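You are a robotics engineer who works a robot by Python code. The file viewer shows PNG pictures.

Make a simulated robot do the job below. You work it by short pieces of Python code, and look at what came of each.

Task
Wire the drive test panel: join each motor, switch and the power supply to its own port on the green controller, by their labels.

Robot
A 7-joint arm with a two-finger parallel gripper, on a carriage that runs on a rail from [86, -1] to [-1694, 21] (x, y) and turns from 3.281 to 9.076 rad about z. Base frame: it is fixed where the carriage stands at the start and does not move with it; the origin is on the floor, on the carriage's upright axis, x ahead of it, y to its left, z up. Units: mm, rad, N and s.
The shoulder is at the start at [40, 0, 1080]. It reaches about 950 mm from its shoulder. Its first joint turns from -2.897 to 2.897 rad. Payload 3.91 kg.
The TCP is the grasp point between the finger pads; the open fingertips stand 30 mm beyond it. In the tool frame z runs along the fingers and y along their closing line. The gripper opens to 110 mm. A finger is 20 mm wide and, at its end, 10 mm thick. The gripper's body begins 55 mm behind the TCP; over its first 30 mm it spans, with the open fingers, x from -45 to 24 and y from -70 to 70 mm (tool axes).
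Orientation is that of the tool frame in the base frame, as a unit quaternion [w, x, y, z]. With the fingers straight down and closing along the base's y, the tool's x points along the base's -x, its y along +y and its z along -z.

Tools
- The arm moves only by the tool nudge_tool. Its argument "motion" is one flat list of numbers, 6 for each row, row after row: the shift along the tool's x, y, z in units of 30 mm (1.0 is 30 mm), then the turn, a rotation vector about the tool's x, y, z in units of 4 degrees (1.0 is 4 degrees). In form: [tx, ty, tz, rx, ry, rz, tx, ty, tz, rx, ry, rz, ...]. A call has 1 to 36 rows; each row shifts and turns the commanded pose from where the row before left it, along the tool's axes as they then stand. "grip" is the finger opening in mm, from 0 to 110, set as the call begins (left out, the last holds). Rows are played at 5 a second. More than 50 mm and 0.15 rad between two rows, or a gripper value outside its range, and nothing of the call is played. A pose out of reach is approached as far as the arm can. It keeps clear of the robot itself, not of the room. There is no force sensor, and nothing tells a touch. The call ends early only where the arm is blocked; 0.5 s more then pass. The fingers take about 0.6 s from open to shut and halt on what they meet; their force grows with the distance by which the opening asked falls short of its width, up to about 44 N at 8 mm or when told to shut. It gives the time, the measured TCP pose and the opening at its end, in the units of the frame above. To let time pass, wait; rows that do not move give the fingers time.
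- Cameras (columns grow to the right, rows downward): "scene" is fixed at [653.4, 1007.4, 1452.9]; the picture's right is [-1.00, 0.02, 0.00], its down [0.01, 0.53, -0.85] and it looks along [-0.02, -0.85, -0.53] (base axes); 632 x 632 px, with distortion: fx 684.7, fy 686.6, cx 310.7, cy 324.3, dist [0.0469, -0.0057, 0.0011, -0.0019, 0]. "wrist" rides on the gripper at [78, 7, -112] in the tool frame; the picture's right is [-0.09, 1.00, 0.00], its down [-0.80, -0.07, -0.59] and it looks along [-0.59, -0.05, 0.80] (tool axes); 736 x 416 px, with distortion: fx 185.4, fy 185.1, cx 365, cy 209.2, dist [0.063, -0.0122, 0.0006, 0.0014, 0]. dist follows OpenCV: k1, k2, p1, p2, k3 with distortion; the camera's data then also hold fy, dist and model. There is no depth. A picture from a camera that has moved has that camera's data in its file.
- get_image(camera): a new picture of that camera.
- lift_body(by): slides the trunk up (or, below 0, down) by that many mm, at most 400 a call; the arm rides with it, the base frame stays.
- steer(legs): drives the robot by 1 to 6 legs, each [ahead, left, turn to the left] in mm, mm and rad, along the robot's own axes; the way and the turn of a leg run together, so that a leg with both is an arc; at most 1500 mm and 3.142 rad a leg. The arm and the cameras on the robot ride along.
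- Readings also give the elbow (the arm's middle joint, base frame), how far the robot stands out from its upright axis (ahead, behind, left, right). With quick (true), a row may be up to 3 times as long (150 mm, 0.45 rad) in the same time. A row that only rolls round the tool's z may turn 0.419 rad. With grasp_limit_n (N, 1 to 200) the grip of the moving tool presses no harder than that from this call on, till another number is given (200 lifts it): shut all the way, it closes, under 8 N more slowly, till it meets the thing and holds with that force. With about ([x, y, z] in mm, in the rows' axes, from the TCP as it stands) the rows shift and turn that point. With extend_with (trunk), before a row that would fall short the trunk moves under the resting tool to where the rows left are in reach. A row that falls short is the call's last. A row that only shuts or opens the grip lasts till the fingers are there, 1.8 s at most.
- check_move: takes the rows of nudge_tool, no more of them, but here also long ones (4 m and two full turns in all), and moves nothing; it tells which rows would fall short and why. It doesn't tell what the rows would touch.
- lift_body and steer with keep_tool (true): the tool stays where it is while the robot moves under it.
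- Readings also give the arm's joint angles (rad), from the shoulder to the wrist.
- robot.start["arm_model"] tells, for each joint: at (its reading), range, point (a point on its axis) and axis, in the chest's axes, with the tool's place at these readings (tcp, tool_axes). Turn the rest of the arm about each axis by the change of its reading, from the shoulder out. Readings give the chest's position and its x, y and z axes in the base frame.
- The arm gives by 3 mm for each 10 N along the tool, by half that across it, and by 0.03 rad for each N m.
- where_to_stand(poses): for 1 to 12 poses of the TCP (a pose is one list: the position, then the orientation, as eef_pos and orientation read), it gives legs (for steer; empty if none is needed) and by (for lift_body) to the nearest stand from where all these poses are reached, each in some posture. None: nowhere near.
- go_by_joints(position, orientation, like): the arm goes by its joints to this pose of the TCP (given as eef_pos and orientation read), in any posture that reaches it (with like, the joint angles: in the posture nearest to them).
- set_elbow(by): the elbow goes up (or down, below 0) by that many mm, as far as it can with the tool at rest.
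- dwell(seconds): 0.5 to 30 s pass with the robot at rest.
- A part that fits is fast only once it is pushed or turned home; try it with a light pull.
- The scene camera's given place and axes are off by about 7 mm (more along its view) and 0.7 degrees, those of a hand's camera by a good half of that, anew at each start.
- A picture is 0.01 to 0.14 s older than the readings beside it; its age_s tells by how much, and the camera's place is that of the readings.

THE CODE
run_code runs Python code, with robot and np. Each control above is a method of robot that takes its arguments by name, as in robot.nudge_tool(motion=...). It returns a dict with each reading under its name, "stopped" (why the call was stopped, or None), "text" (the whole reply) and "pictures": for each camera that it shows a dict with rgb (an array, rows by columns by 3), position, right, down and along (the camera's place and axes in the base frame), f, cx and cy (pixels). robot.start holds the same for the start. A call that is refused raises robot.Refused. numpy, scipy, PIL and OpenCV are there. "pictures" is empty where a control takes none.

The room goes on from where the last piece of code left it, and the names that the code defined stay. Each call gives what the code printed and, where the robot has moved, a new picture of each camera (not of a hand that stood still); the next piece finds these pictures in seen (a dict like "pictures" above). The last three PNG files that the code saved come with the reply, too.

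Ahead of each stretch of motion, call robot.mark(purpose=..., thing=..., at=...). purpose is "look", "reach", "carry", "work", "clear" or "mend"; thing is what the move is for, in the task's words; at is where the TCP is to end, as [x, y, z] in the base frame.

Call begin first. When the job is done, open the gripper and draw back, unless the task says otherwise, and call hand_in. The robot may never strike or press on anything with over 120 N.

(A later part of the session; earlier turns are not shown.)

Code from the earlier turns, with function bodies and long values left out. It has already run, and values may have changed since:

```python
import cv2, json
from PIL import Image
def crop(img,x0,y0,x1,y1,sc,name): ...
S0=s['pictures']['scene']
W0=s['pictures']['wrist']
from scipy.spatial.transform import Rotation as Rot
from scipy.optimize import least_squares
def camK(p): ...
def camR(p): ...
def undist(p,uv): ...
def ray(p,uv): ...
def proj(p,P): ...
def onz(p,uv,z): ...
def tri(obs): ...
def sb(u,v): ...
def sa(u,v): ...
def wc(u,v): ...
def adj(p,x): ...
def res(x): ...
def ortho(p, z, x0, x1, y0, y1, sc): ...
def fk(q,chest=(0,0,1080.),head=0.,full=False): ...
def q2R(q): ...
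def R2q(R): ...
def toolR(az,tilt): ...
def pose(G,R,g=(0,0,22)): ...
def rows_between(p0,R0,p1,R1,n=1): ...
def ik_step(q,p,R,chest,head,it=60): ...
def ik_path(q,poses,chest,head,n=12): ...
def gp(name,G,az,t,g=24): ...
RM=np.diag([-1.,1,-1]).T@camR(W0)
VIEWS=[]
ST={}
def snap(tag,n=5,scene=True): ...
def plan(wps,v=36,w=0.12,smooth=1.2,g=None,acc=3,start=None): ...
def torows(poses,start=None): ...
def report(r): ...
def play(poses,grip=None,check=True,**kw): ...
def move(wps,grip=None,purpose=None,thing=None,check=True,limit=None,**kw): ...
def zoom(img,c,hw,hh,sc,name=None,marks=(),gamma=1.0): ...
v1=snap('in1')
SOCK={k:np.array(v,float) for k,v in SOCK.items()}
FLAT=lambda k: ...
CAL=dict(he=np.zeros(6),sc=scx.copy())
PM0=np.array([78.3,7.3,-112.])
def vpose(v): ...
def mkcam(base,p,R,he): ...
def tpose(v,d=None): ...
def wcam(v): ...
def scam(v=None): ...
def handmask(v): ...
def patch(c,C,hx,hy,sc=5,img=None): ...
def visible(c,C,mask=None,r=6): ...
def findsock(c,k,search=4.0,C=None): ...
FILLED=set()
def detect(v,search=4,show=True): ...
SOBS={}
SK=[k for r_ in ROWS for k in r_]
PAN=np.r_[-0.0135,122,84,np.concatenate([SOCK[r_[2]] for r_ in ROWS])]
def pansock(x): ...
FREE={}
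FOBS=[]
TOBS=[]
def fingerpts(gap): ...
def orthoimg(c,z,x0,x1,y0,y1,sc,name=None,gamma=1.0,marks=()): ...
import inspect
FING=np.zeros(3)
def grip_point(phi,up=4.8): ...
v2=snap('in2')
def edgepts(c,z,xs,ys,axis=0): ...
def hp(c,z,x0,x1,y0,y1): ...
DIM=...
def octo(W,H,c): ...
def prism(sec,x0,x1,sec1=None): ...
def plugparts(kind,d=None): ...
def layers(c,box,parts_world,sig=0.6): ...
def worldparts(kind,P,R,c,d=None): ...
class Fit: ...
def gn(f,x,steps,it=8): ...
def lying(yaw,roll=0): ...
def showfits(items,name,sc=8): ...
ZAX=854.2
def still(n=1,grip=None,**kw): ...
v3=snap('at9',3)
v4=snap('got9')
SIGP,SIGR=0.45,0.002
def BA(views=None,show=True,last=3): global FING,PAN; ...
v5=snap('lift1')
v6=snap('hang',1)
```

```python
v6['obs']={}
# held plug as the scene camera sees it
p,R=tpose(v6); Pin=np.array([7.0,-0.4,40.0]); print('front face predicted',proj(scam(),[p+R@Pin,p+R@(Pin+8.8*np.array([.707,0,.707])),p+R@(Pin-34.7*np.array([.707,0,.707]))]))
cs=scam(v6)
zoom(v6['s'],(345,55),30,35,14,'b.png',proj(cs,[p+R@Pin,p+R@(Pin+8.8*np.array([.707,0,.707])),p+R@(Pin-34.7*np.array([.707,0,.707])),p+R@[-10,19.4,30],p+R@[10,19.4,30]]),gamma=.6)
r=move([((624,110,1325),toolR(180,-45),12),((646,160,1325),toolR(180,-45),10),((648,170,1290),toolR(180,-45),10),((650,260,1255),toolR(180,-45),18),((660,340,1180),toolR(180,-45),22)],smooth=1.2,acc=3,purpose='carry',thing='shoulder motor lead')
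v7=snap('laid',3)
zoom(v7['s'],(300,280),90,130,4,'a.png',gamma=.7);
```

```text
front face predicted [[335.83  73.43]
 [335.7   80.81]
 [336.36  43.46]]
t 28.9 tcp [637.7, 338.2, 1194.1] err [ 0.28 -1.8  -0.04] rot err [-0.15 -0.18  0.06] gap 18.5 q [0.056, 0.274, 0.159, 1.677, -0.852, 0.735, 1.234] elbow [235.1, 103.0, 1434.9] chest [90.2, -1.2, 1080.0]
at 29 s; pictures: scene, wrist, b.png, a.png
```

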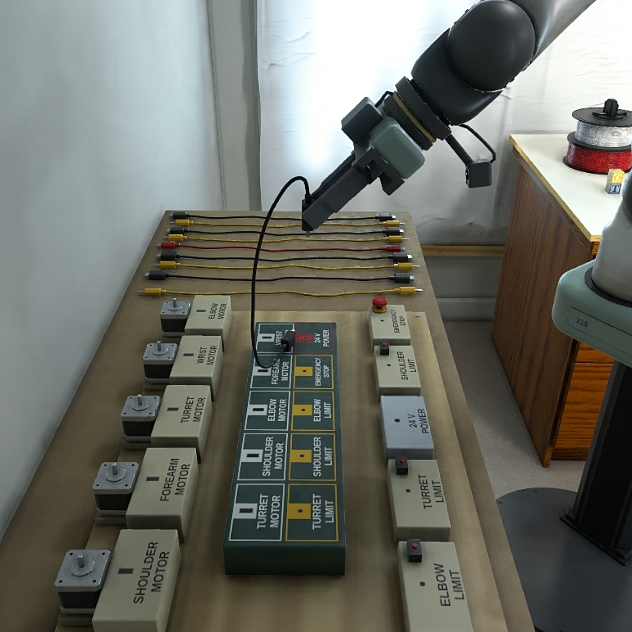

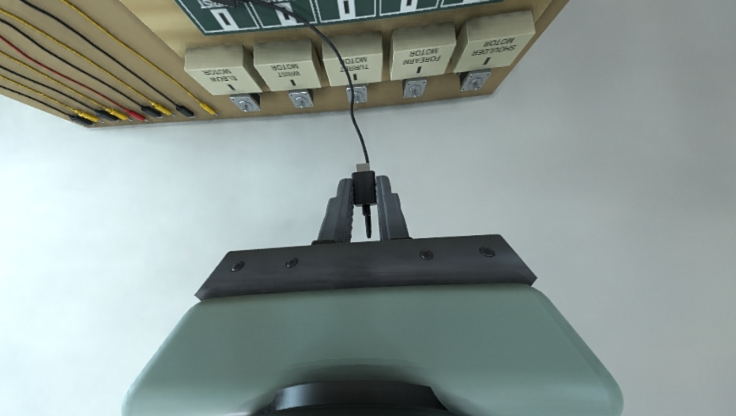

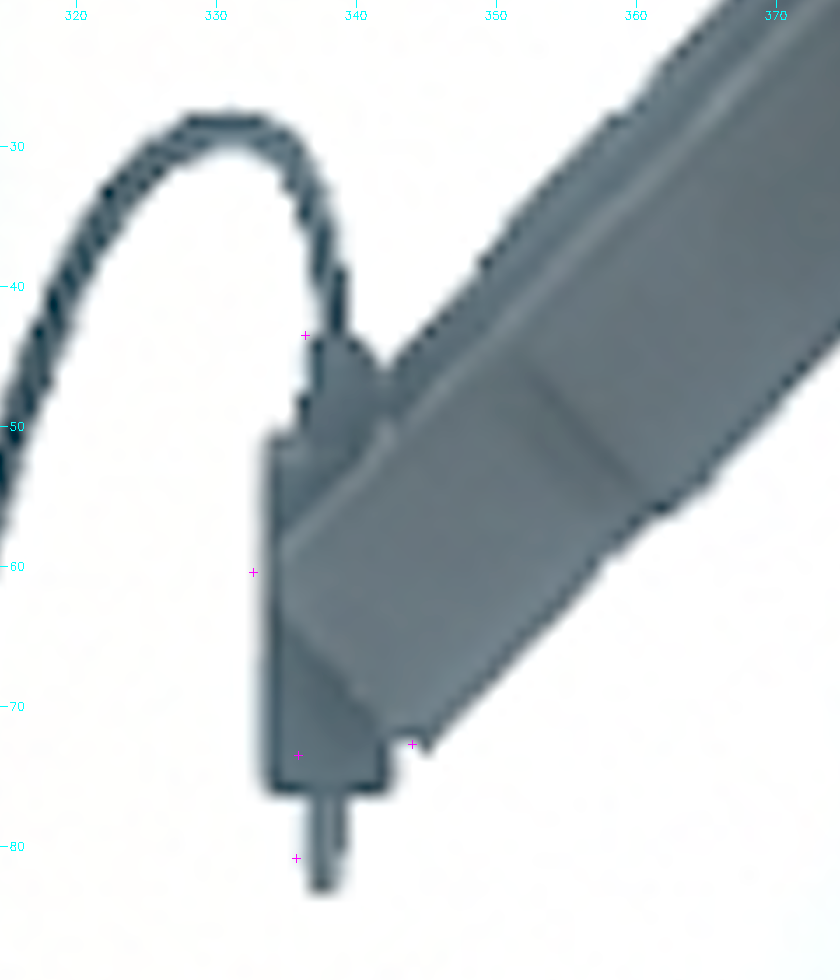

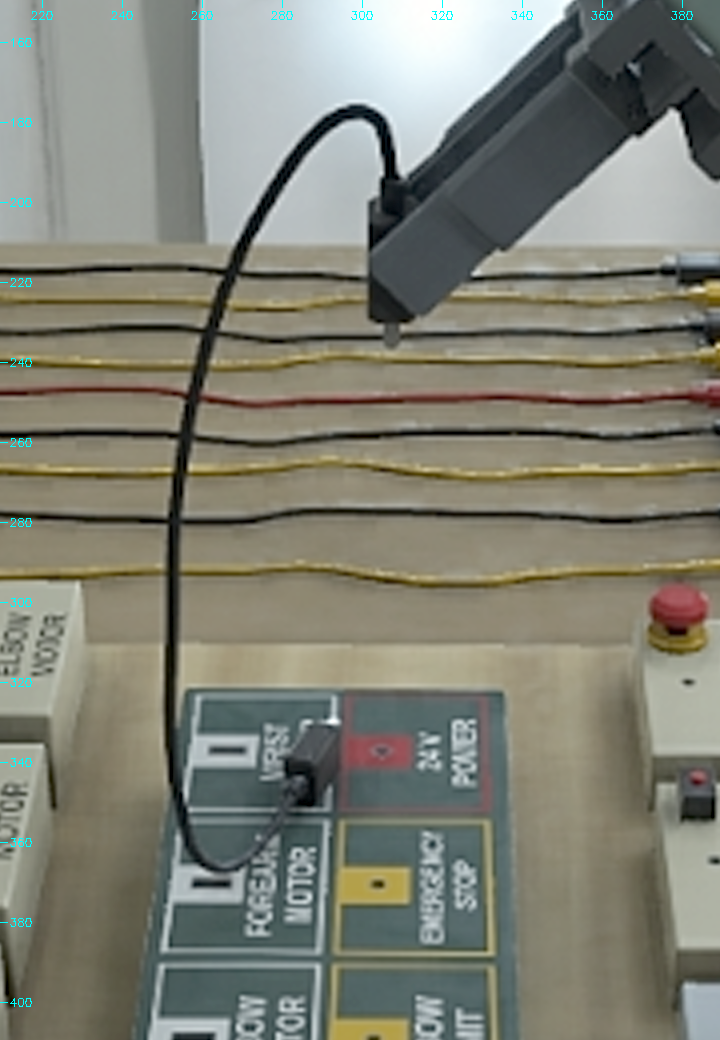

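```python
detect(v7,4,False)
PYAW=np.degrees(PAN[0])
HELD=dict(P=np.array([7.0,-0.1,40.0]),phi=45.,kind='k')
def helddir(): f=np.radians(HELD['phi']); return np.array([np.sin(f),0,np.cos(f)])
def tipt(): return HELD['P']+DIM[HELD['kind']]['tl']*helddir()
GT=tipt()
S=SOCK['p_shm']
r=move([(S+[-25,-20,130],toolR(235,-45)),(S+[0,0,45],toolR(270+PYAW,-45))],v=28,smooth=2,purpose='carry',thing='shoulder motor lead to its controller port')
v8=snap('over_shm'); detect(v8,4); BA()
c=wcam(v8); p,R=tpose(v8)
zoom(v8['w']['rgb'],(365,150),80,70,7,'a.png',proj(c,[p+R@tipt(),p+R@HELD['P'],SOCK['p_shm']]),gamma=.7);
zoom(v8['s'],(260,390),110,130,4,'b.png',proj(scam(),[p+R@tipt()]),gamma=.7);
```

```text
t 32.8 tcp [721.1, 385.6, 991.9] err [ 1.86 -2.13  0.08] rot err [-0.28 -0.17 -0.07] gap 18.5 q [0.881, 1.269, 1.295, 1.279, -0.614, 0.81, -0.883] elbow [485.0, -29.5, 1182.1] chest [90.1, -1.2, 1080.3] 
over_shm d_tul [529.4  108.74] off [3.71 1.57] con 106 rms 4.0 res 0.43 [2.63 2.48]
over_shm d_ell [474.46 156.36] off [ 0.23 -5.4 ] con 122 rms 22.0 res 0.20 [4.06 2.54]
over_shm p_shl [421.49 112.65] off [3.27 2.3 ] con 150 rms 3.3 res 0.66 [2.39 2.13]
over_shm p_tul [406.17 154.3 ] off [3.78 2.75] con 96 rms 2.9 res 0.31 [2.64 2.26]
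over_shm p_shm [358.41 119.32] off [3.7  2.61] con 163 rms 5.6 res 0.69 [6.98 3.  ]
over_shm p_tum [364.15 158.02] off [4.23 3.21] con 135 rms 4.1 res 0.31 [7.14 2.81]
over_shm d_tum [117.54  26.36] off [5.44 2.1 ] con 96 rms 5.7 res 1.29 [7.08 3.14]
over_shm d_fom [267.37 148.2 ] off [5.9  3.94] con 91 rms 3.9 res 0.38 [7.16 3.02]
over_shm d_shm [307.01 180.5 ] off [6.48 5.05] con 57 rms 1.8 res 0.17 [7.46 2.94]
cost 588.9 n 157 he [0.07 0.76 3.06] [ 0.17 -0.01 -0.09] sd [0.36 0.28 0.47] [0.06 0.07 0.09] scene rms 0.53 fing [ 0.16  0.67 -0.17] rms 0.48
yaw -0.36 pitch [121.82  83.88] rows [542.23 328.3  889.   662.01 327.47 904.83 719.   327.2  904.79 826.89 326.33 904.61] sd [0.72 0.61 0.67]
  lift1 18 [-1.22  0.78  0.14] [0.12 0.11 0.17] rms 0.73
  laid 6 [-1.1   0.73 -2.82] [0.16 0.27 0.07] rms 5.38
  over_shm 9 [-3.24 -1.12 -1.01] [-0.03  0.3   0.03] rms 11.64
at 33 s; pictures: scene, wrist, a.png, b.png
```

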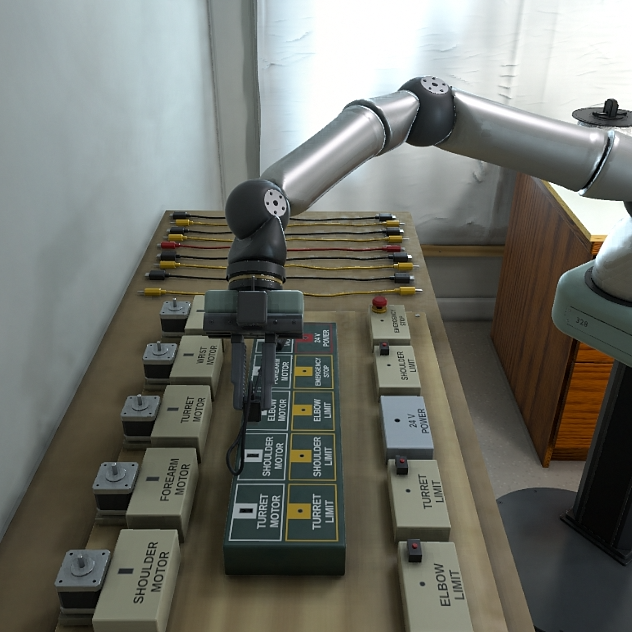

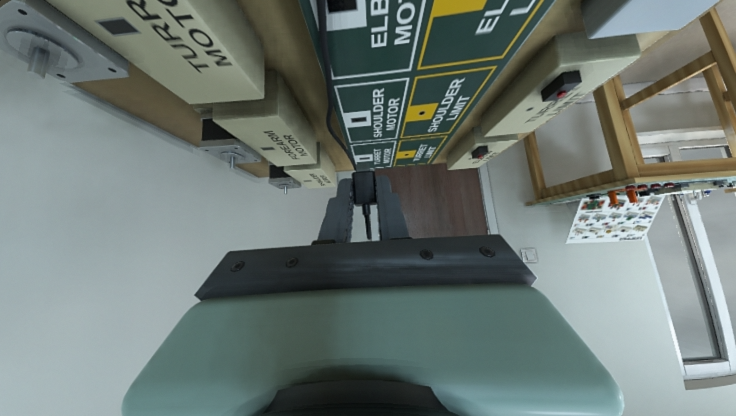

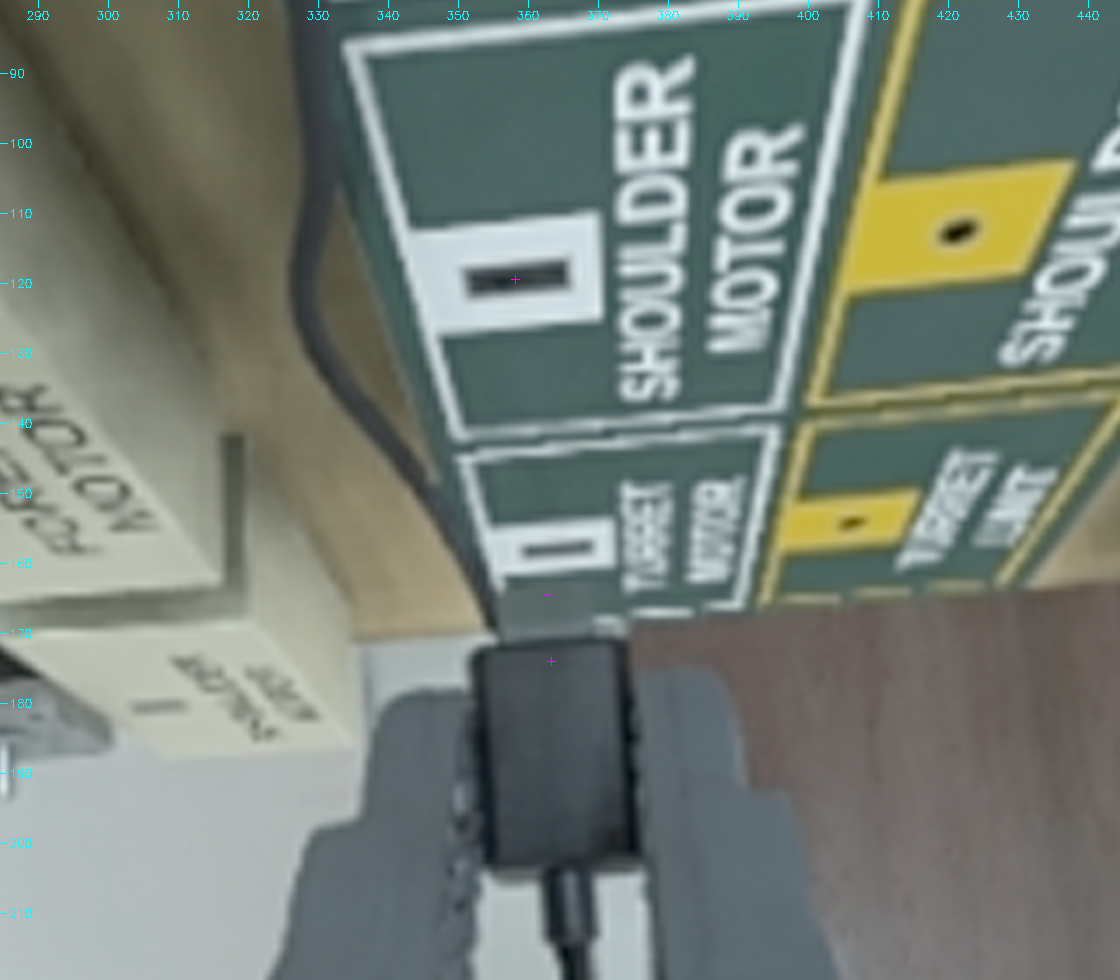

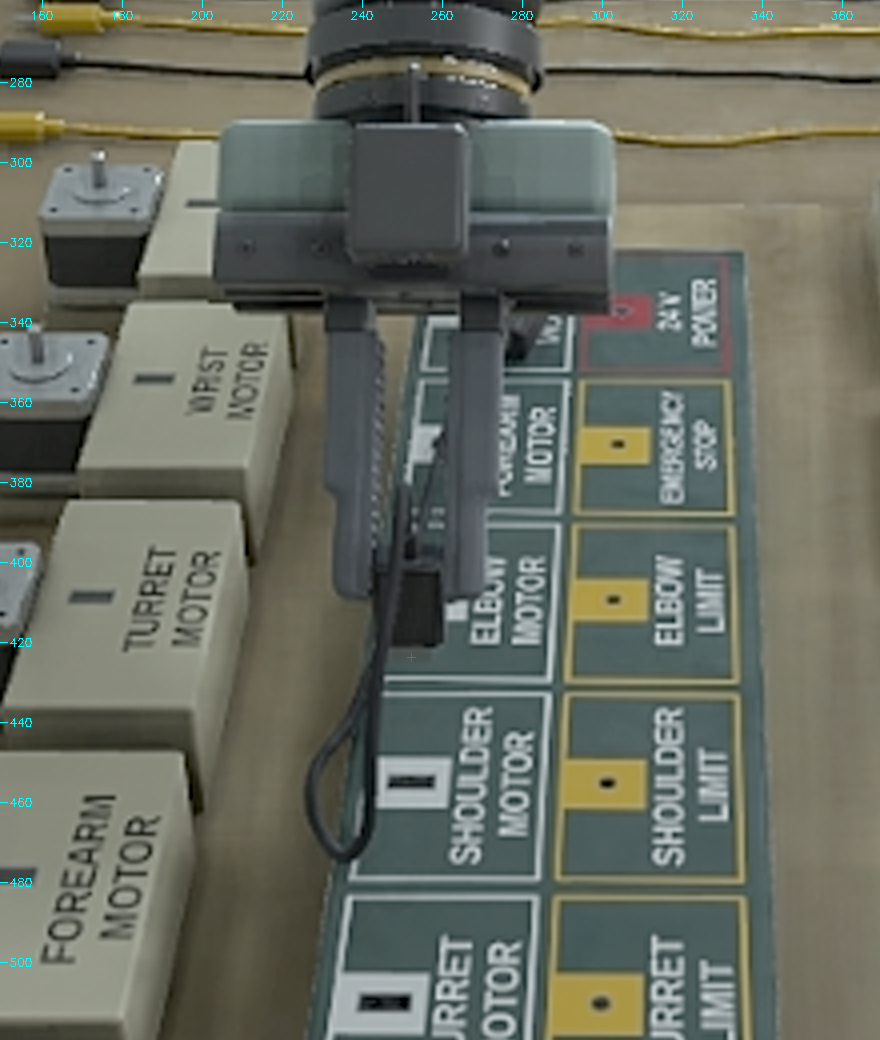

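```python
SIGP,SIGR=0.7,0.002
def BA(views=None,show=True,last=3,it=6):
    global PAN,FING
    vs=[v for v in (VIEWS if views is None else views) if v.get('obs') or any(o[0] is v for o in FOBS)]; fk_=list(FREE); nv=len(vs)
    for v in vs: tpose(v)
    ng=30+3*len(fk_)
    def un(x): return x[:6],x[6:12],x[12:27],x[27:30],x[30:ng].reshape(-1,3),x[ng:].reshape(-1,6)
    idx=[np.array([SK.index(k) for k in v.get('obs',{})],int) for v in vs]; ob=[np.array(list(v.get('obs',{}).values())).reshape(-1,2) for v in vs]
    fo=[[(fk_.index(n),uv) for vv,n,uv in FOBS if vv is v] for v in vs]; fs=[(fk_.index(n),uv) for vv,n,uv in FOBS if isinstance(vv,str)]
    so=np.array([SOBS[k] for k in SK]); TP=np.array([t[0] for t in TOBS]); TU=np.array([t[1] for t in TOBS]); TS=np.array([t[2] for t in TOBS])
    def fr(c,F,l): return [((proj(c,F[[a for a,b in l]])-np.array([b for a,b in l]))/0.3).ravel()] if l else []
    def parts(x):
        he,sc,pan,fg,F,D=un(x); S=pansock(pan); cs=adj(S0,sc)
        r=[np.r_[he[:3]/2.5,he[3:]/0.005,sc[:3]/5,sc[3:]/0.009,(pan[8]-pan[11])/0.05,(pan[7]-pan[10])/0.1,fg/0.5],(proj(cs,S)-so).ravel()/0.08]
        r.append(np.concatenate([np.zeros(0)]+fr(cs,F,fs)))
        c0=mkcam(W0,np.zeros(3),np.eye(3),he)
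        r.append(((proj(c0,TP+np.sign(TP)*fg)-TU)/TS[:,None]).ravel())
        for i,v in enumerate(vs):
            p,R=tpose(v,D[i]); c=mkcam(v['w'],p,R,he)
            ex=[(proj(cs,p+R@Pt)[0]-uv)/sg for Pt,uv,sg in v.get('stool',[])]
            r.append(np.concatenate([D[i][:3]/SIGP,D[i][3:]/SIGR]+([(proj(c,S[idx[i]])-ob[i]).ravel()/0.12] if len(idx[i]) else [])+fr(c,F,fo[i])+ex))
        return r
    x=np.r_[CAL['he'],CAL['sc'],PAN,FING,np.array([FREE[k] for k in fk_]).ravel(),np.concatenate([v.get('d',np.zeros(6)) for v in vs])]
    r0=parts(x); ln=np.cumsum([0]+[len(a) for a in r0]); f=lambda x:np.concatenate(parts(x))
    for k in range(it):
        b=f(x); J=np.zeros((len(b),len(x)))
        for j in range(ng): y=x.copy(); y[j]+=1e-5; J[:,j]=(f(y)-b)/1e-5
        for j in range(6):
            y=x.copy(); y[ng+j::6]+=1e-5; d=(f(y)-b)/1e-5
            for i in range(nv): J[ln[4+i]:ln[5+i],ng+6*i+j]=d[ln[4+i]:ln[5+i]]
        dx=np.zeros(len(x))
        for kk in range(8):
            rb=b+J@dx; w=1/(1+(rb/3)**2) if (k>0 or kk>3) else 1/np.sqrt(1+(rb/3)**2)
            H=J.T@(J*w[:,None]); dx=-np.linalg.solve(H,J.T@(b*w))
        x=x+dx
        if np.abs(J@dx).max()<0.03: break
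    he,sc,PAN,FING,F,D=un(x); CAL['he'],CAL['sc']=he.copy(),sc.copy()
    for k,P in zip(SK,pansock(PAN)): SOCK[k]=P
    for k,P in zip(fk_,F): FREE[k]=P
    for v,d in zip(vs,D): v['d']=d.copy()
    sd=np.sqrt(np.diag(np.linalg.inv(H))); rr=parts(x)
    for v,a,ii in zip(vs,rr[4:],idx):
        e=np.linalg.norm(a[6:6+2*len(ii)].reshape(-1,2),axis=1); v['out']=[SK[j] for j,ee in zip(ii,e) if ee>5]
    if show:
        print('cost %.1f n %d'%((w*f(x)**2).sum(),ln[-1]-len(x)),'he',he[:3],np.degrees(he[3:]),'sd',sd[:3],np.degrees(sd[3:6]),'scene rms',rr[1].std().round(2),'fing',FING,'rms',rr[3].std().round(2))
        print('yaw %.2f pitch'%np.degrees(PAN[0]),PAN[1:3],'rows',PAN[3:],'sd',sd[18:21])
        for v,a in list(zip(vs,rr[4:]))[-last:]: print(' ',v['tag'],len(v.get('obs',{})),v['d'][:3],np.degrees(v['d'][3:]),'med %.2f'%np.median(np.abs(a[6:])),v['out'])
BA(last=10)
print(CAL['sc'][:3],np.degrees(CAL['sc'][3:]))
for v in VIEWS:
    if v.get('rd'):
        rd=v['rd']; ch=np.array(rd['chest position']); hd=np.arctan2(rd['chest axes'][0][1],rd['chest axes'][0][0])
        pf,Rf=fk(np.array(rd['joint angles']),ch,hd); p,R=tpose(v)
        print(v['tag'],'fk-vision',pf-p,'eef-vision',np.array(rd['eef_pos'])-p,'cmd-vision',None if v['cmd'] is None else v['cmd'][0]-p)
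```

```text
cost 80.8 n 157 he [0.96 1.02 1.35] [ 0.11 -0.07  0.15] sd [0.33 0.26 0.42] [0.06 0.07 0.07] scene rms 0.55 fing [ 0.23  1.07 -0.5 ] rms 0.41
yaw -0.65 pitch [121.9   83.93] rows [544.49 328.17 890.59 664.41 326.79 906.61 721.43 326.23 906.62 829.44 324.86 906.61] sd [0.46 0.53 0.61]
  start 11 [ 0.46  0.34 -0.06] [-0.05 -0.04  0.  ] med 0.37 []
  in1 11 [0.23 0.13 0.28] [-0.06 -0.02 -0.02] med 0.20 []
  in2 1 [-0.18 -0.21 -0.17] [-0.01  0.    0.01] med 0.03 []
  at9 1 [ 0.17 -0.64 -0.53] [-0.02  0.01 -0.02] med 0.06 []
  got9 1 [ 0.1  -0.04 -0.01] [-0.    0.   -0.01] med 0.01 []
  lift1 18 [-0.43  0.43  0.51] [-0.03  0.01  0.06] med 0.31 []
  laid 6 [-0.21  0.27 -0.14] [0.04 0.04 0.  ] med 0.26 []
  over_shm 9 [-0.2  -0.33  0.09] [0.03 0.06 0.05] med 0.48 ['d_ell']
[3.34 0.74 1.84] [-0.16  0.06  0.91]
start fk-vision [ 0.23 -0.85  0.27] eef-vision [-0.59 -0.25  0.72] cmd-vision None
in1 fk-vision [ 0.8  -0.05  0.46] eef-vision [-0.25 -0.59  0.01] cmd-vision [ 0.15 -0.09  1.33]
in2 fk-vision [ 0.91 -0.41  0.93] eef-vision [ 1.23 -0.23  0.59] cmd-vision [-0.04  0.37  0.68]
at9 fk-vision [ 0.23 -0.7   0.49] eef-vision [-0.38  0.48  0.98] cmd-vision [-1.24  0.14 -0.64]
got9 fk-vision [ 0.74 -0.12  0.97] eef-vision [-0.39  0.47  1.04] cmd-vision [-1.55  0.13 -0.47]
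lift1 fk-vision [ 0.64 -1.46  0.5 ] eef-vision [-0.21 -0.43 -0.78] cmd-vision [ 1.   -0.73  0.26]
hang fk-vision [ 0.68 -1.38  0.13] eef-vision [ 1.61 -1.03  0.64] cmd-vision [ 0.93 -1.53  0.28]
laid fk-vision [ 0.13 -0.04  0.13] eef-vision [ 0.29 -0.86  0.22] cmd-vision [0.   0.94 0.26]
over_shm fk-vision [ 0.97 -0.91  0.35] eef-vision [ 0.54 -0.64 -0.56] cmd-vision [-1.32  1.49 -0.65]
at 33 s; pictures: none, as the robot has not moved
```

```python
v8['obs'].pop('d_ell')
for kind,P0,yaw in [('k',(465,-32.7,856),181),('k',(471.5,-122,856),179),('y',(460,-171.5,856),180)]:
    P0=np.array(P0,float); cams=[wcam(v1),wcam(v2),scam()]
    Fs=[Fit(c,kind,P0,lying(yaw),pad=3 if i<2 else 2) for i,c in enumerate(cams)]
    x,rr=gn(lambda x:np.concatenate([F.res(x[:3],lying(x[3])) for F in Fs]),np.r_[P0,yaw],np.r_[.3,.3,.3,1])
    print(kind,x,rr.std())
c0=mkcam(W0,np.zeros(3),np.eye(3),CAL['he'])
A=zoom(v6['w']['rgb'],(363,188),25,32,12,gamma=.6);B=zoom(v7['w']['rgb'],(363,188),25,32,12,gamma=.6);C=zoom(v4['w']['rgb'],(363,188),25,32,12,gamma=.6)
Image.fromarray(np.hstack([C,A,B])).save('a.png')
def mk(v):
    p,R=tpose(v); return proj(scam(),[p+R@HELD['P'],p+R@tipt(),p+R@(HELD['P']-34.7*helddir())])
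ims=[zoom(v['s'],mk(v)[0]-[0,10],22,30,12,None,mk(v),gamma=.6) for v in(v5,v6,v7)]
Image.fromarray(np.hstack(ims)).save('b.png')
```

```text
k [464.53 -32.58 855.06 181.38] 0.9964802746235091
k [ 470.42 -122.16  855.83  178.63] 0.7276300154505595
y [ 458.74 -171.17  856.04  179.5 ] 0.9864224105509518
at 33 s; pictures: a.png, b.png
```

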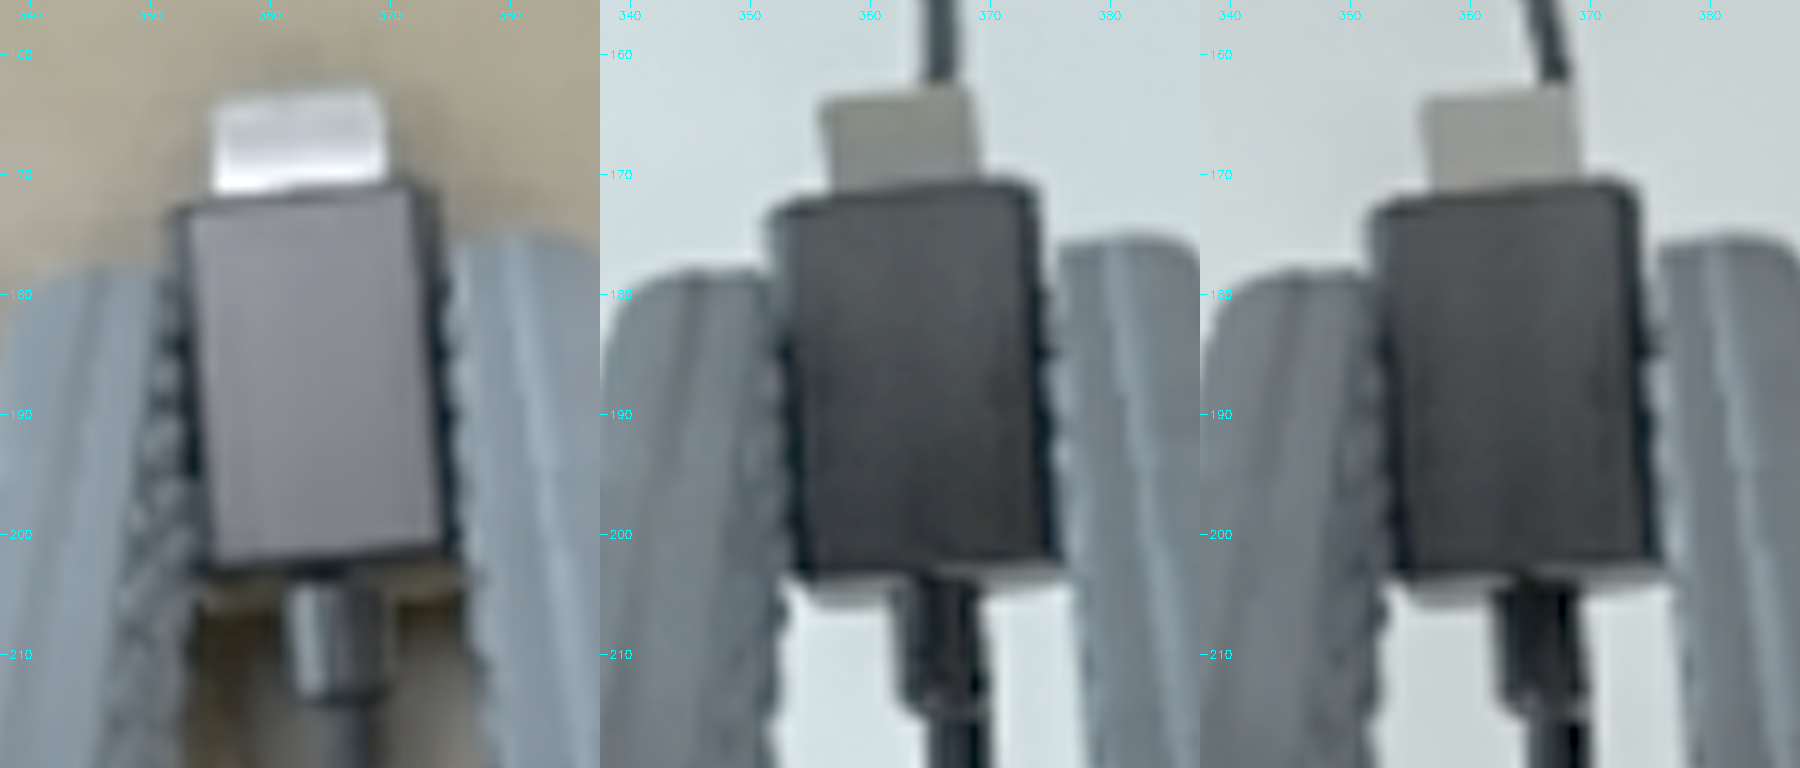

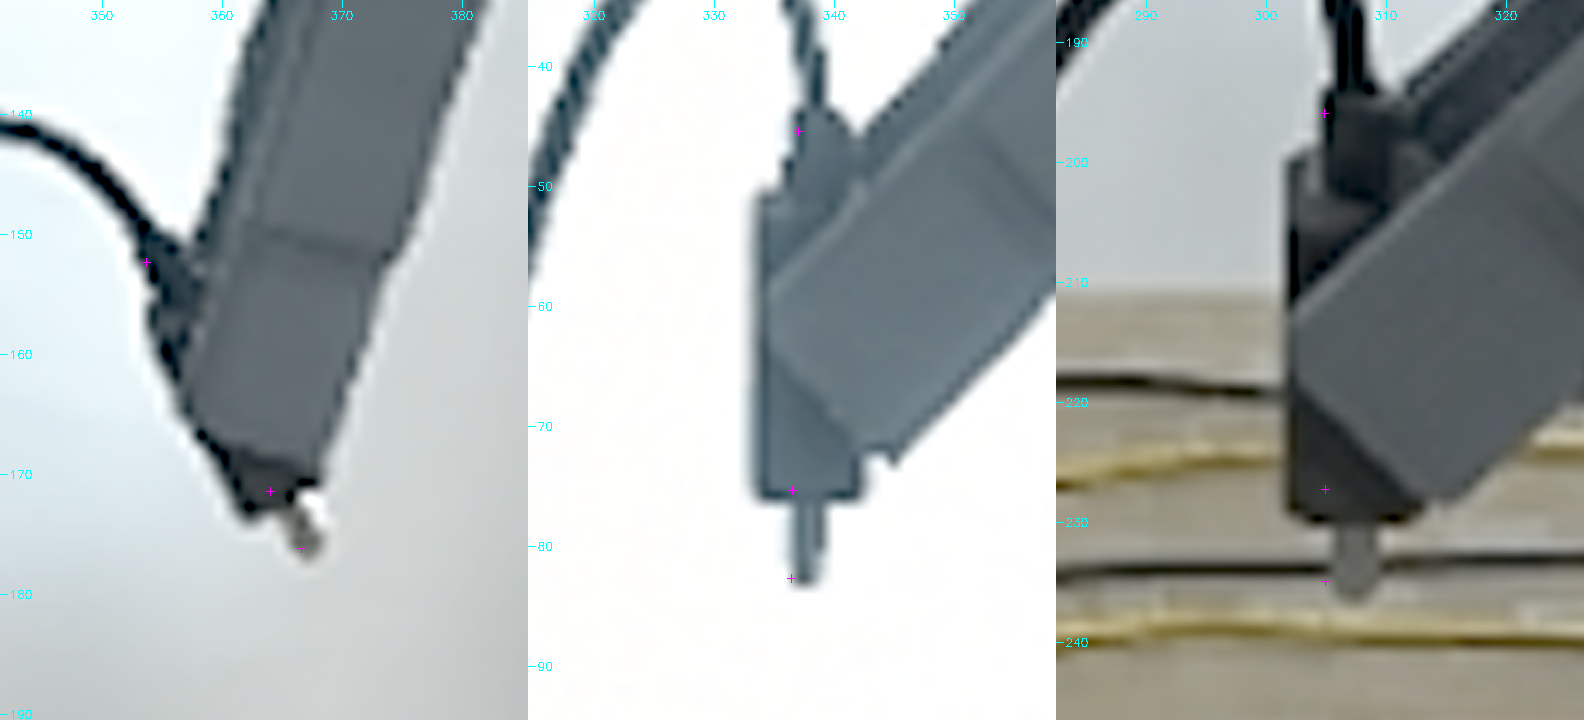

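```python
ZAX=855.8
def heldR(phi,narrow=False,yaw=0.):
    f=np.radians(phi); d=np.array([np.sin(f),0,np.cos(f)]); y=np.array([0,1.,0]); R=np.array([d,y,np.cross(d,y)]).T
    return R@Rot.from_euler('ZX',[yaw,90 if narrow else 0],degrees=True).as_matrix()
def nvec(phi): f=np.radians(phi); return np.array([np.cos(f),0,-np.sin(f)])
def dvec(phi): f=np.radians(phi); return np.array([np.sin(f),0,np.cos(f)])
def toolcam(v):
    c=mkcam(v['w'],np.zeros(3),np.eye(3),CAL['he']); return c
def fingermask(c,gap,p=np.zeros(3),R=np.eye(3),sides=(-1,1),grow=0):
    H,W=c['rgb'].shape[:2]; m=np.zeros((H,W),np.uint8); g=gap/2+0.8
    for sg in sides:
        P=np.array([(x,sg*y,z) for x in (-10,10) for y,z in ((g,30),(g+10,30),(g+14,0),(g+14,-50),(g,-50))])
        cv2.fillConvexPoly(m,cv2.convexHull(np.round(proj(c,P@R.T+p)*16).astype(np.int32)),1,8,4)
    return cv2.dilate(m,np.ones((2*grow+1,2*grow+1),np.uint8)) if grow else m
def fitheld(vs,kind,phi,P0,narrow=False,free='ay',name=None):
    """P0: front face in the tool frame; free: a along the plug, y across, h out of the grip, p pitch, w yaw"""
    Fs=[Fit(toolcam(v),kind,P0,heldR(phi,narrow),mask=fingermask(toolcam(v),v['rd']['finger_gap']),pad=3) for v in vs]
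    def pr(x):
        q=dict(zip(free,x)); ph=phi+q.get('p',0)
        return P0+q.get('a',0)*dvec(phi)+q.get('h',0)*nvec(phi)+np.array([0,q.get('y',0),0]),heldR(ph,narrow,q.get('w',0))
    x,rr=gn(lambda x:np.concatenate([F.res(*pr(x)) for F in Fs]),np.zeros(len(free)),np.array([{'a':.3,'y':.3,'h':.8,'p':2,'w':1}[k] for k in free]))
    if name: showfits([(F,*pr(x),None) for F in Fs],name,8)
    return pr(x)[0],dict(zip(free,x.round(2))),rr.std().round(2)
P0=grip_point(45,6.35)+17.8*dvec(45); print(P0)
for vs in ([v4],[v6],[v7],[v8]): print(vs[0]['tag'],fitheld(vs,'k',45,P0,free='ayw'))
print(fitheld([v6,v7],'k',45,P0,free='ayh'))
Pb,_,_=fitheld([v6,v7],'k',45,P0,free='ay',name='a.png')
items=[]
for v in (v5,v6,v7):
    p,R=tpose(v); cs=scam(v); m=fingermask(cs,18.6,p,R,grow=1,sides=(1,))
    F=Fit(cs,'k',p+R@Pb,R@heldR(45),mask=m,pad=2)
    f=lambda x:(p+R@(Pb+x[0]*dvec(45)+x[1]*nvec(45)),R@heldR(45+x[2]))
    x,rr=gn(lambda x:F.res(*f(x)),[0,0,0],np.array([.4,.4,1.5])); print(v['tag'],x,rr.std()); items.append((F,*f(x),None))
showfits(items,'b.png',8)
p,R=tpose(v4); print('h from table',nvec(45)@(R.T@(np.array([464,-32,ZAX])-p)-P0))
```

```text
[ 7.08  0.   38.1 ]
got9 (array([ 7.78, -0.19, 38.8 ]), {'a': np.float64(0.99), 'y': np.float64(-0.19), 'w': np.float64(-0.78)}, np.float64(1.23))
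hang (array([ 7.67, -0.17, 38.69]), {'a': np.float64(0.83), 'y': np.float64(-0.17), 'w': np.float64(-1.12)}, np.float64(1.38))
laid (array([ 7.68, -0.15, 38.7 ]), {'a': np.float64(0.85), 'y': np.float64(-0.15), 'w': np.float64(-1.06)}, np.float64(1.22))
over_shm (array([ 7.71, -0.23, 38.73]), {'a': np.float64(0.89), 'y': np.float64(-0.23), 'w': np.float64(-1.11)}, np.float64(1.19))
(array([ 9.42,  0.31, 35.2 ]), {'a': np.float64(-0.39), 'y': np.float64(0.31), 'h': np.float64(3.7)}, np.float64(1.25))
lift1 [-0.17  0.4  -1.2 ] 2.062320776146144
hang [-0.35  0.53  0.06] 1.8936220633790084
laid [-0.68  0.31 -2.2 ] 1.8576657611794545
h from table 0.31030271996474457
at 33 s; pictures: a.png, b.png
```

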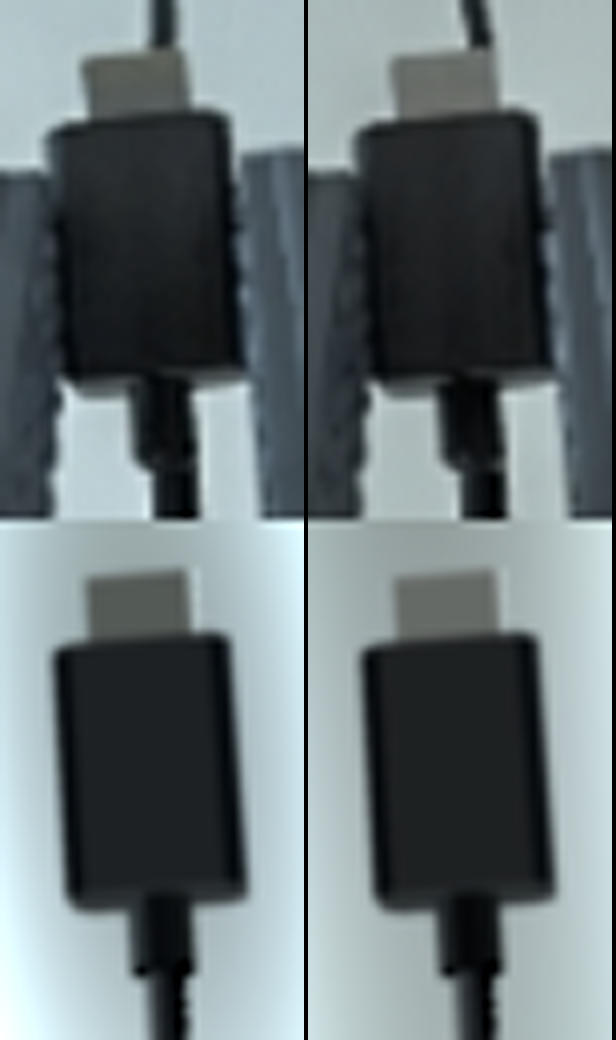

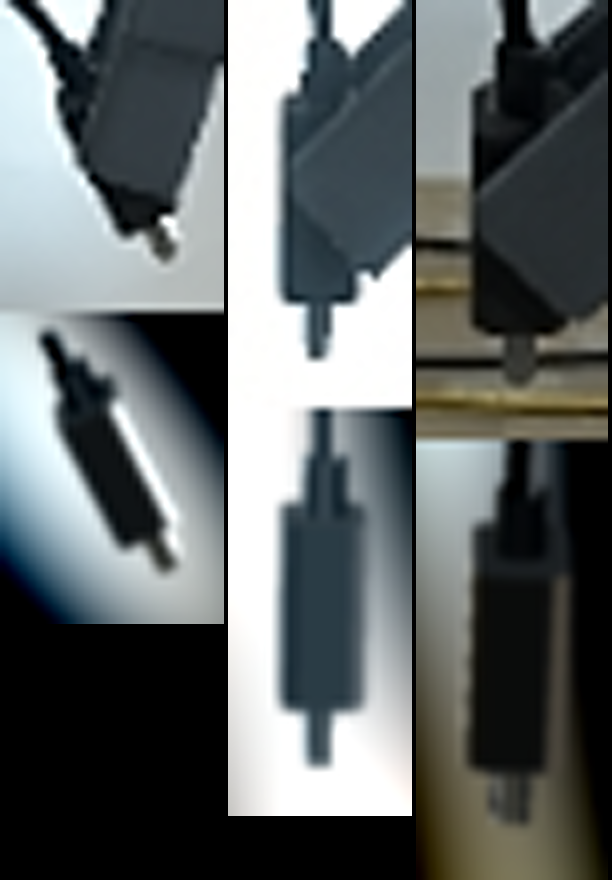

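```python
HELD=dict(P=Pb+0.4*nvec(45)-0.2*dvec(45)+[0,-0.1,0],phi=45.,kind='k'); GT=tipt(); print(GT)
def state(v,k):
    p,R=tpose(v); tip=p+R@tipt(); d=R@helddir(); e=tip-SOCK[k]
    print(v['tag'],'tip-socket',e,'lean deg',np.degrees(d[:2]),'closing line az %.2f'%np.degrees(np.arctan2(R[1,1],R[0,1])),'cmd-vision',v['cmd'][0]+v['cmd'][1]@tipt()-tip)
    return e
def cmdtip(): return ST['p']+ST['R']@tipt()
def localBA(v,search=3,show=False):
    detect(v,search,show); BA(last=1)
    for k in v.get('out',[]): v['obs'].pop(k)
def peek(v,k,name='a.png',gamma=.7):
    c=wcam(v); p,R=tpose(v); cs=scam(v); M=[p+R@tipt(),SOCK[k]]
    A=zoom(v['w']['rgb'],(363,170),35,35,11,None,proj(c,M),gamma); B=zoom(v['s'],proj(cs,SOCK[k])[0]-[0,12],35,35,11,None,proj(cs,M),gamma)
    Image.fromarray(np.hstack([A,B])).save(name)
e=state(v8,'p_shm'); PYAW=np.degrees(PAN[0])
r=move([(cmdtip()-e+[0,0,4],toolR(270+PYAW,-45))],v=14,purpose='carry',thing='shoulder motor lead to its controller port')
v9=snap('near_shm'); localBA(v9,show=True); state(v9,'p_shm'); peek(v9,'p_shm')
```

```text
[14.02  0.06 44.48]
over_shm tip-socket [-1.64 -2.5  44.42] lean deg [ 0.15 -0.17] closing line az 179.62 cmd-vision [-1.44  1.61 -0.58]
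t 34.2 tcp [723.1, 389.4, 950.8] err [ 2.34 -0.82 -0.6 ] rot err [-0.28 -0.11  0.08] gap 18.5 q [0.866, 1.321, 1.257, 1.281, -0.63, 0.757, -0.909] elbow [494.2, -23.8, 1162.1] chest [90.2, -1.2, 1080.3] 
near_shm d_tul [541.27 143.71] off [2.45 0.19] con 87 rms 4.5 res 0.31 [2.72 2.61]
near_shm p_ell [489.54  58.83] off [1.87 0.04] con 131 rms 4.1 res 1.67 [2.46 2.27]
near_shm p_shl [428.54 154.32] off [ 2.12 -0.02] con 117 rms 3.4 res 0.46 [2.45 2.01]
near_shm p_tul [410.28 182.99] off [2.52 0.13] con 76 rms 2.9 res 0.21 [2.49 2.25]
near_shm p_elm [346.09  77.29] off [ 1.78 -0.14] con 167 rms 8.7 res 2.09 [6.89 3.05]
near_shm p_shm [361.35 160.57] off [2.42 0.28] con 114 rms 15.9 res 0.48 [7.08 3.04]
near_shm d_tum [94.99 98.14] off [ 1.96 -0.13] con 75 rms 6.2 res 1.04 [6.99 3.09]
near_shm d_fom [265.82 182.22] off [ 2.34 -0.05] con 79 rms 4.9 res 0.26 [7.19 3.13]
cost 79.8 n 171 he [0.9  1.02 1.41] [ 0.08 -0.07  0.18] sd [0.3  0.25 0.4 ] [0.06 0.06 0.07] scene rms 0.59 fing [ 0.22  1.05 -0.53] rms 0.41
yaw -0.72 pitch [122.    84.02] rows [544.94 328.38 890.47 664.96 326.93 906.49 722.04 326.31 906.49 830.1  324.94 906.51] sd [0.39 0.45 0.53]
  near_shm 8 [-1.3  -0.   -0.06] [-0.04  0.03  0.12] med 0.38 []
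near_shm tip-socket [-0.54  1.58  2.97] lean deg [ 0.11 -0.26] closing line az 179.59 cmd-vision [-1.6  -0.14  0.58]
at 34 s; pictures: scene, wrist, a.png
```

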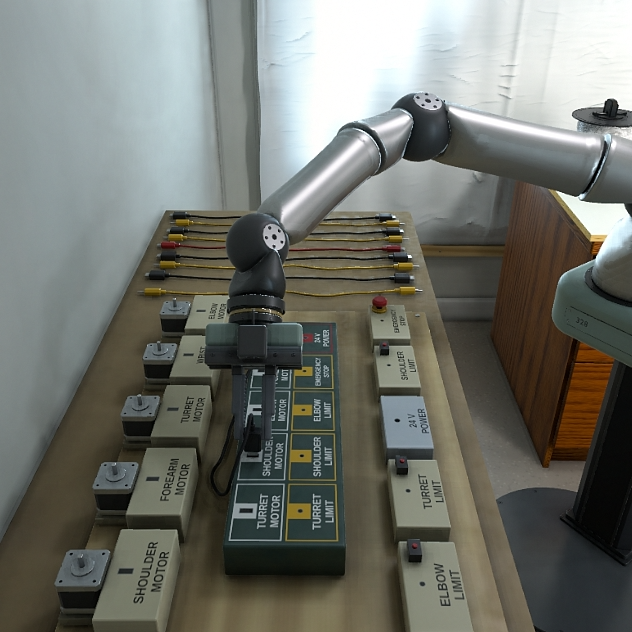

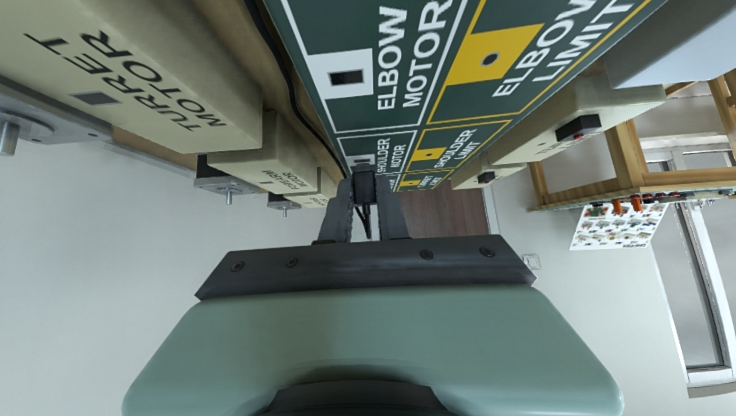

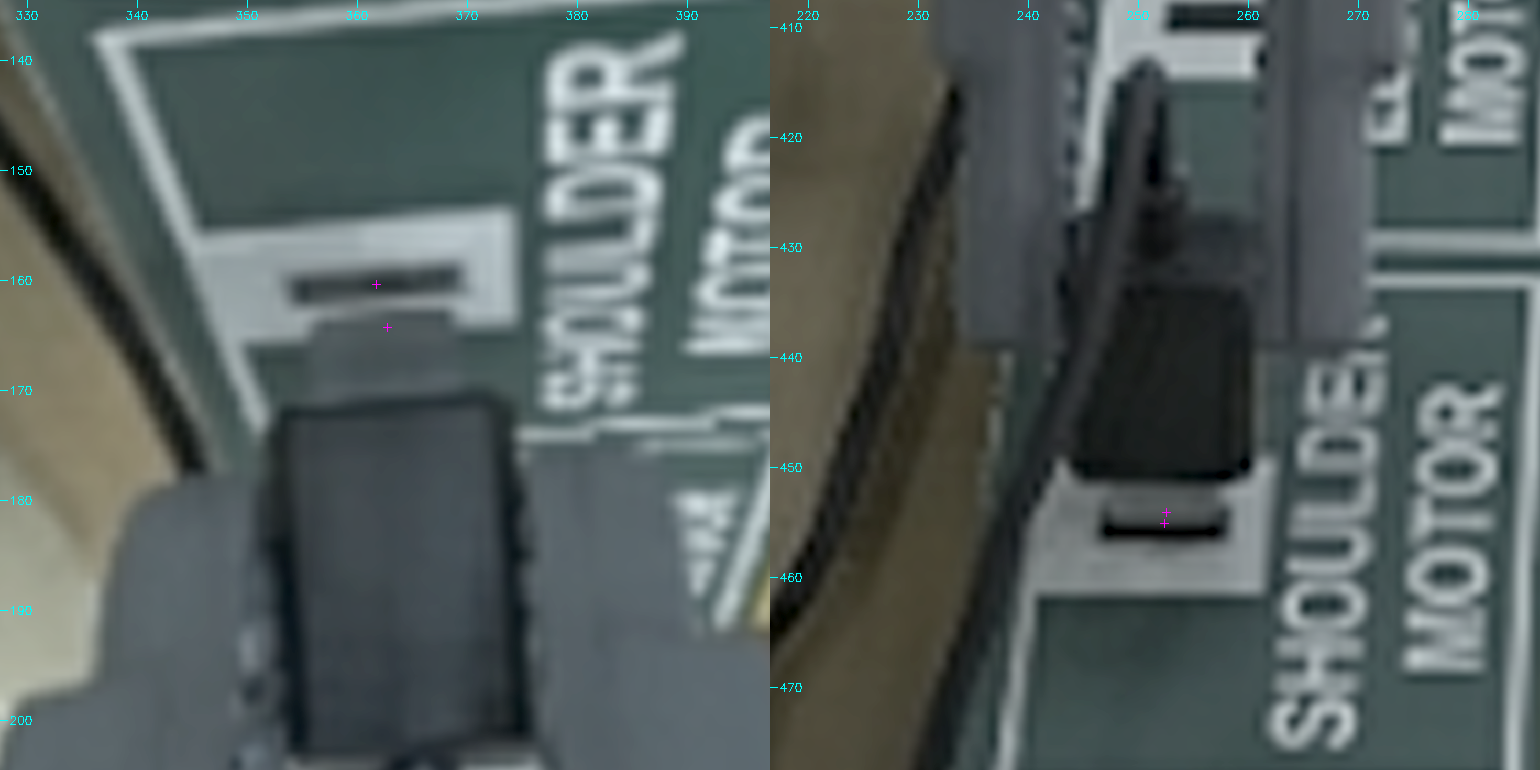

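```python
def shift(d,n=2,purpose=None,thing=None,grip=None,check=False,**kw):
    d=np.array(d,float); poses=[(ST['p']+d*(i+1)/n,ST['R']) for i in range(n)]
    if purpose: robot.mark(purpose=purpose,thing=thing,at=[float(x) for x in poses[-1][0]])
    return play(poses,grip,check,**kw)
v9['obs'].pop('p_shm',None)
e=state(v9,'p_shm')
r=shift([-e[0],-e[1],-2.0],2,'carry','shoulder motor lead to its controller port')
v10=snap('mouth'); FILLED.add('p_shm'); localBA(v10); state(v10,'p_shm'); peek(v10,'p_shm')
```

```text
near_shm tip-socket [-0.54  1.58  2.97] lean deg [ 0.11 -0.26] closing line az 179.59 cmd-vision [-1.6  -0.14  0.58]
t 35.0 tcp [722.2, 387.5, 950.1] err [ 0.9  -1.14  0.7 ] rot err [-0.28 -0.11  0.08] gap 18.5 q [0.869, 1.323, 1.255, 1.283, -0.63, 0.756, -0.911] elbow [493.0, -28.3, 1159.7] chest [90.2, -1.2, 1080.2] 
cost 80.7 n 183 he [0.88 0.97 1.47] [ 0.08 -0.07  0.17] sd [0.28 0.24 0.39] [0.05 0.05 0.06] scene rms 0.62 fing [ 0.21  1.03 -0.52] rms 0.41
yaw -0.72 pitch [121.95  83.98] rows [544.9  328.16 890.6  664.89 326.72 906.58 721.91 326.1  906.58 829.95 324.76 906.61] sd [0.34 0.42 0.49]
  mouth 7 [ 0.22  0.63 -0.22] [-0.03 -0.04  0.06] med 0.52 []
mouth tip-socket [-0.49  0.09  1.55] lean deg [ 0.14 -0.23] closing line az 179.56 cmd-vision [-0.99  0.01 -0.09]
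at 35 s; pictures: scene, wrist, a.png
```

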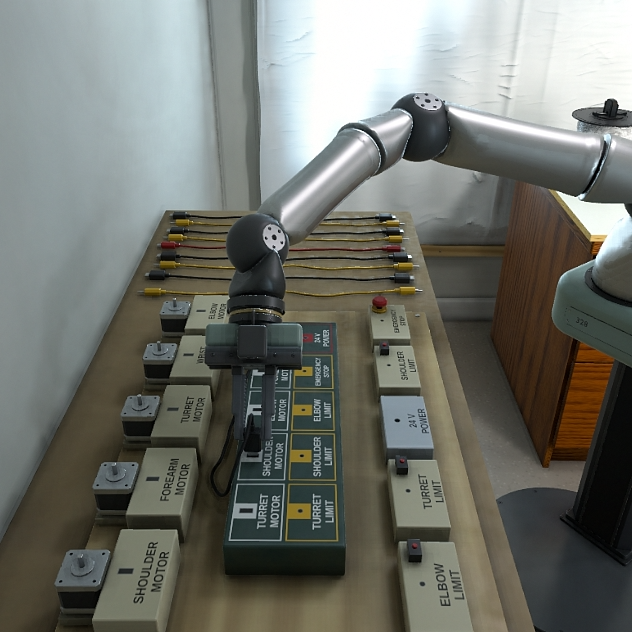

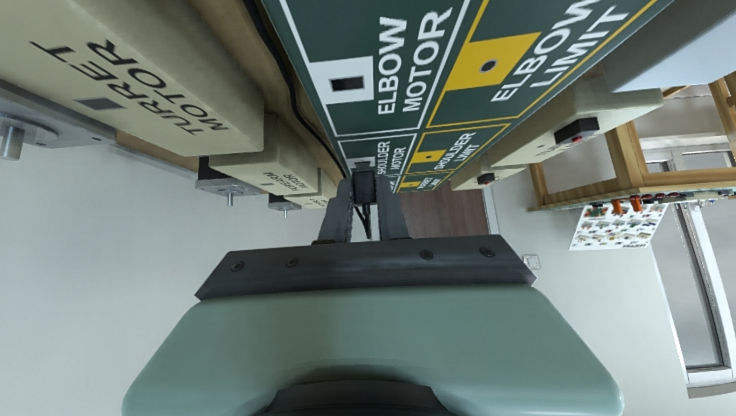

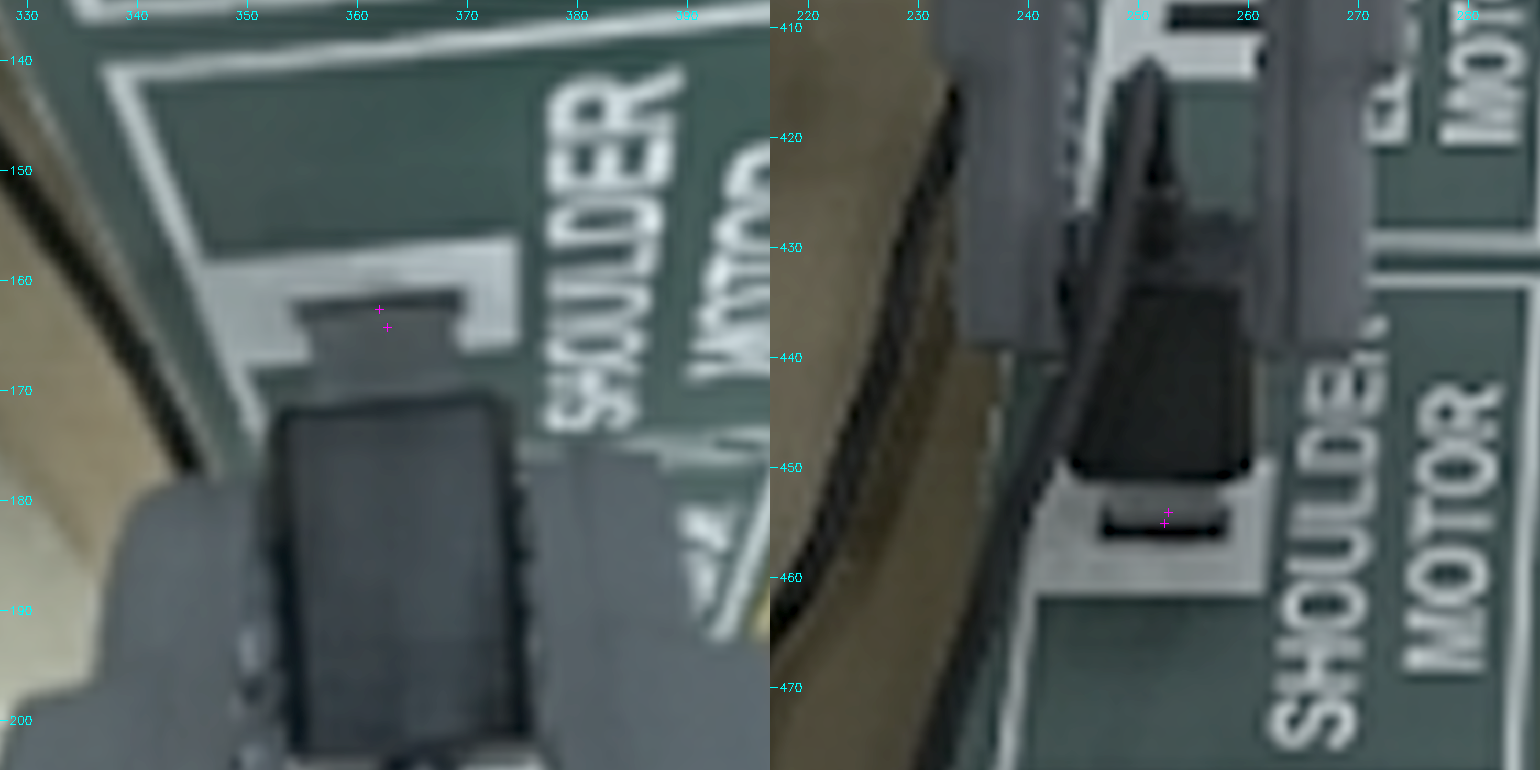

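```python
r=shift([0.3,0,-6],3,'work','press the shoulder motor plug into its controller port')
v11=snap('half'); localBA(v11); state(v11,'p_shm'); peek(v11,'p_shm')
```

```text
t 35.8 tcp [722.3, 388.6, 946.2] err [ 0.7  -0.04  2.8 ] rot err [ 0.15 -0.25  0.2 ] gap 18.5 q [0.869, 1.332, 1.253, 1.285, -0.632, 0.749, -0.918] elbow [492.7, -28.3, 1159.5] chest [89.9, -1.4, 1080.3] 
cost 83.5 n 197 he [0.89 0.97 1.45] [ 0.08 -0.07  0.17] sd [0.27 0.24 0.38] [0.05 0.05 0.06] scene rms 0.64 fing [ 0.22  1.04 -0.52] rms 0.41
yaw -0.72 pitch [121.94  83.98] rows [544.88 328.17 890.6  664.87 326.74 906.59 721.89 326.12 906.58 829.94 324.8  906.62] sd [0.31 0.39 0.46]
  half 7 [ 0.1  -0.14  0.01] [-0.02  0.04 -0.03] med 0.28 []
half tip-socket [-0.37  0.57 -1.83] lean deg [0.22 0.07] closing line az 179.57 cmd-vision [-0.78 -0.49 -2.71]
at 36 s; pictures: scene, wrist, a.png
```

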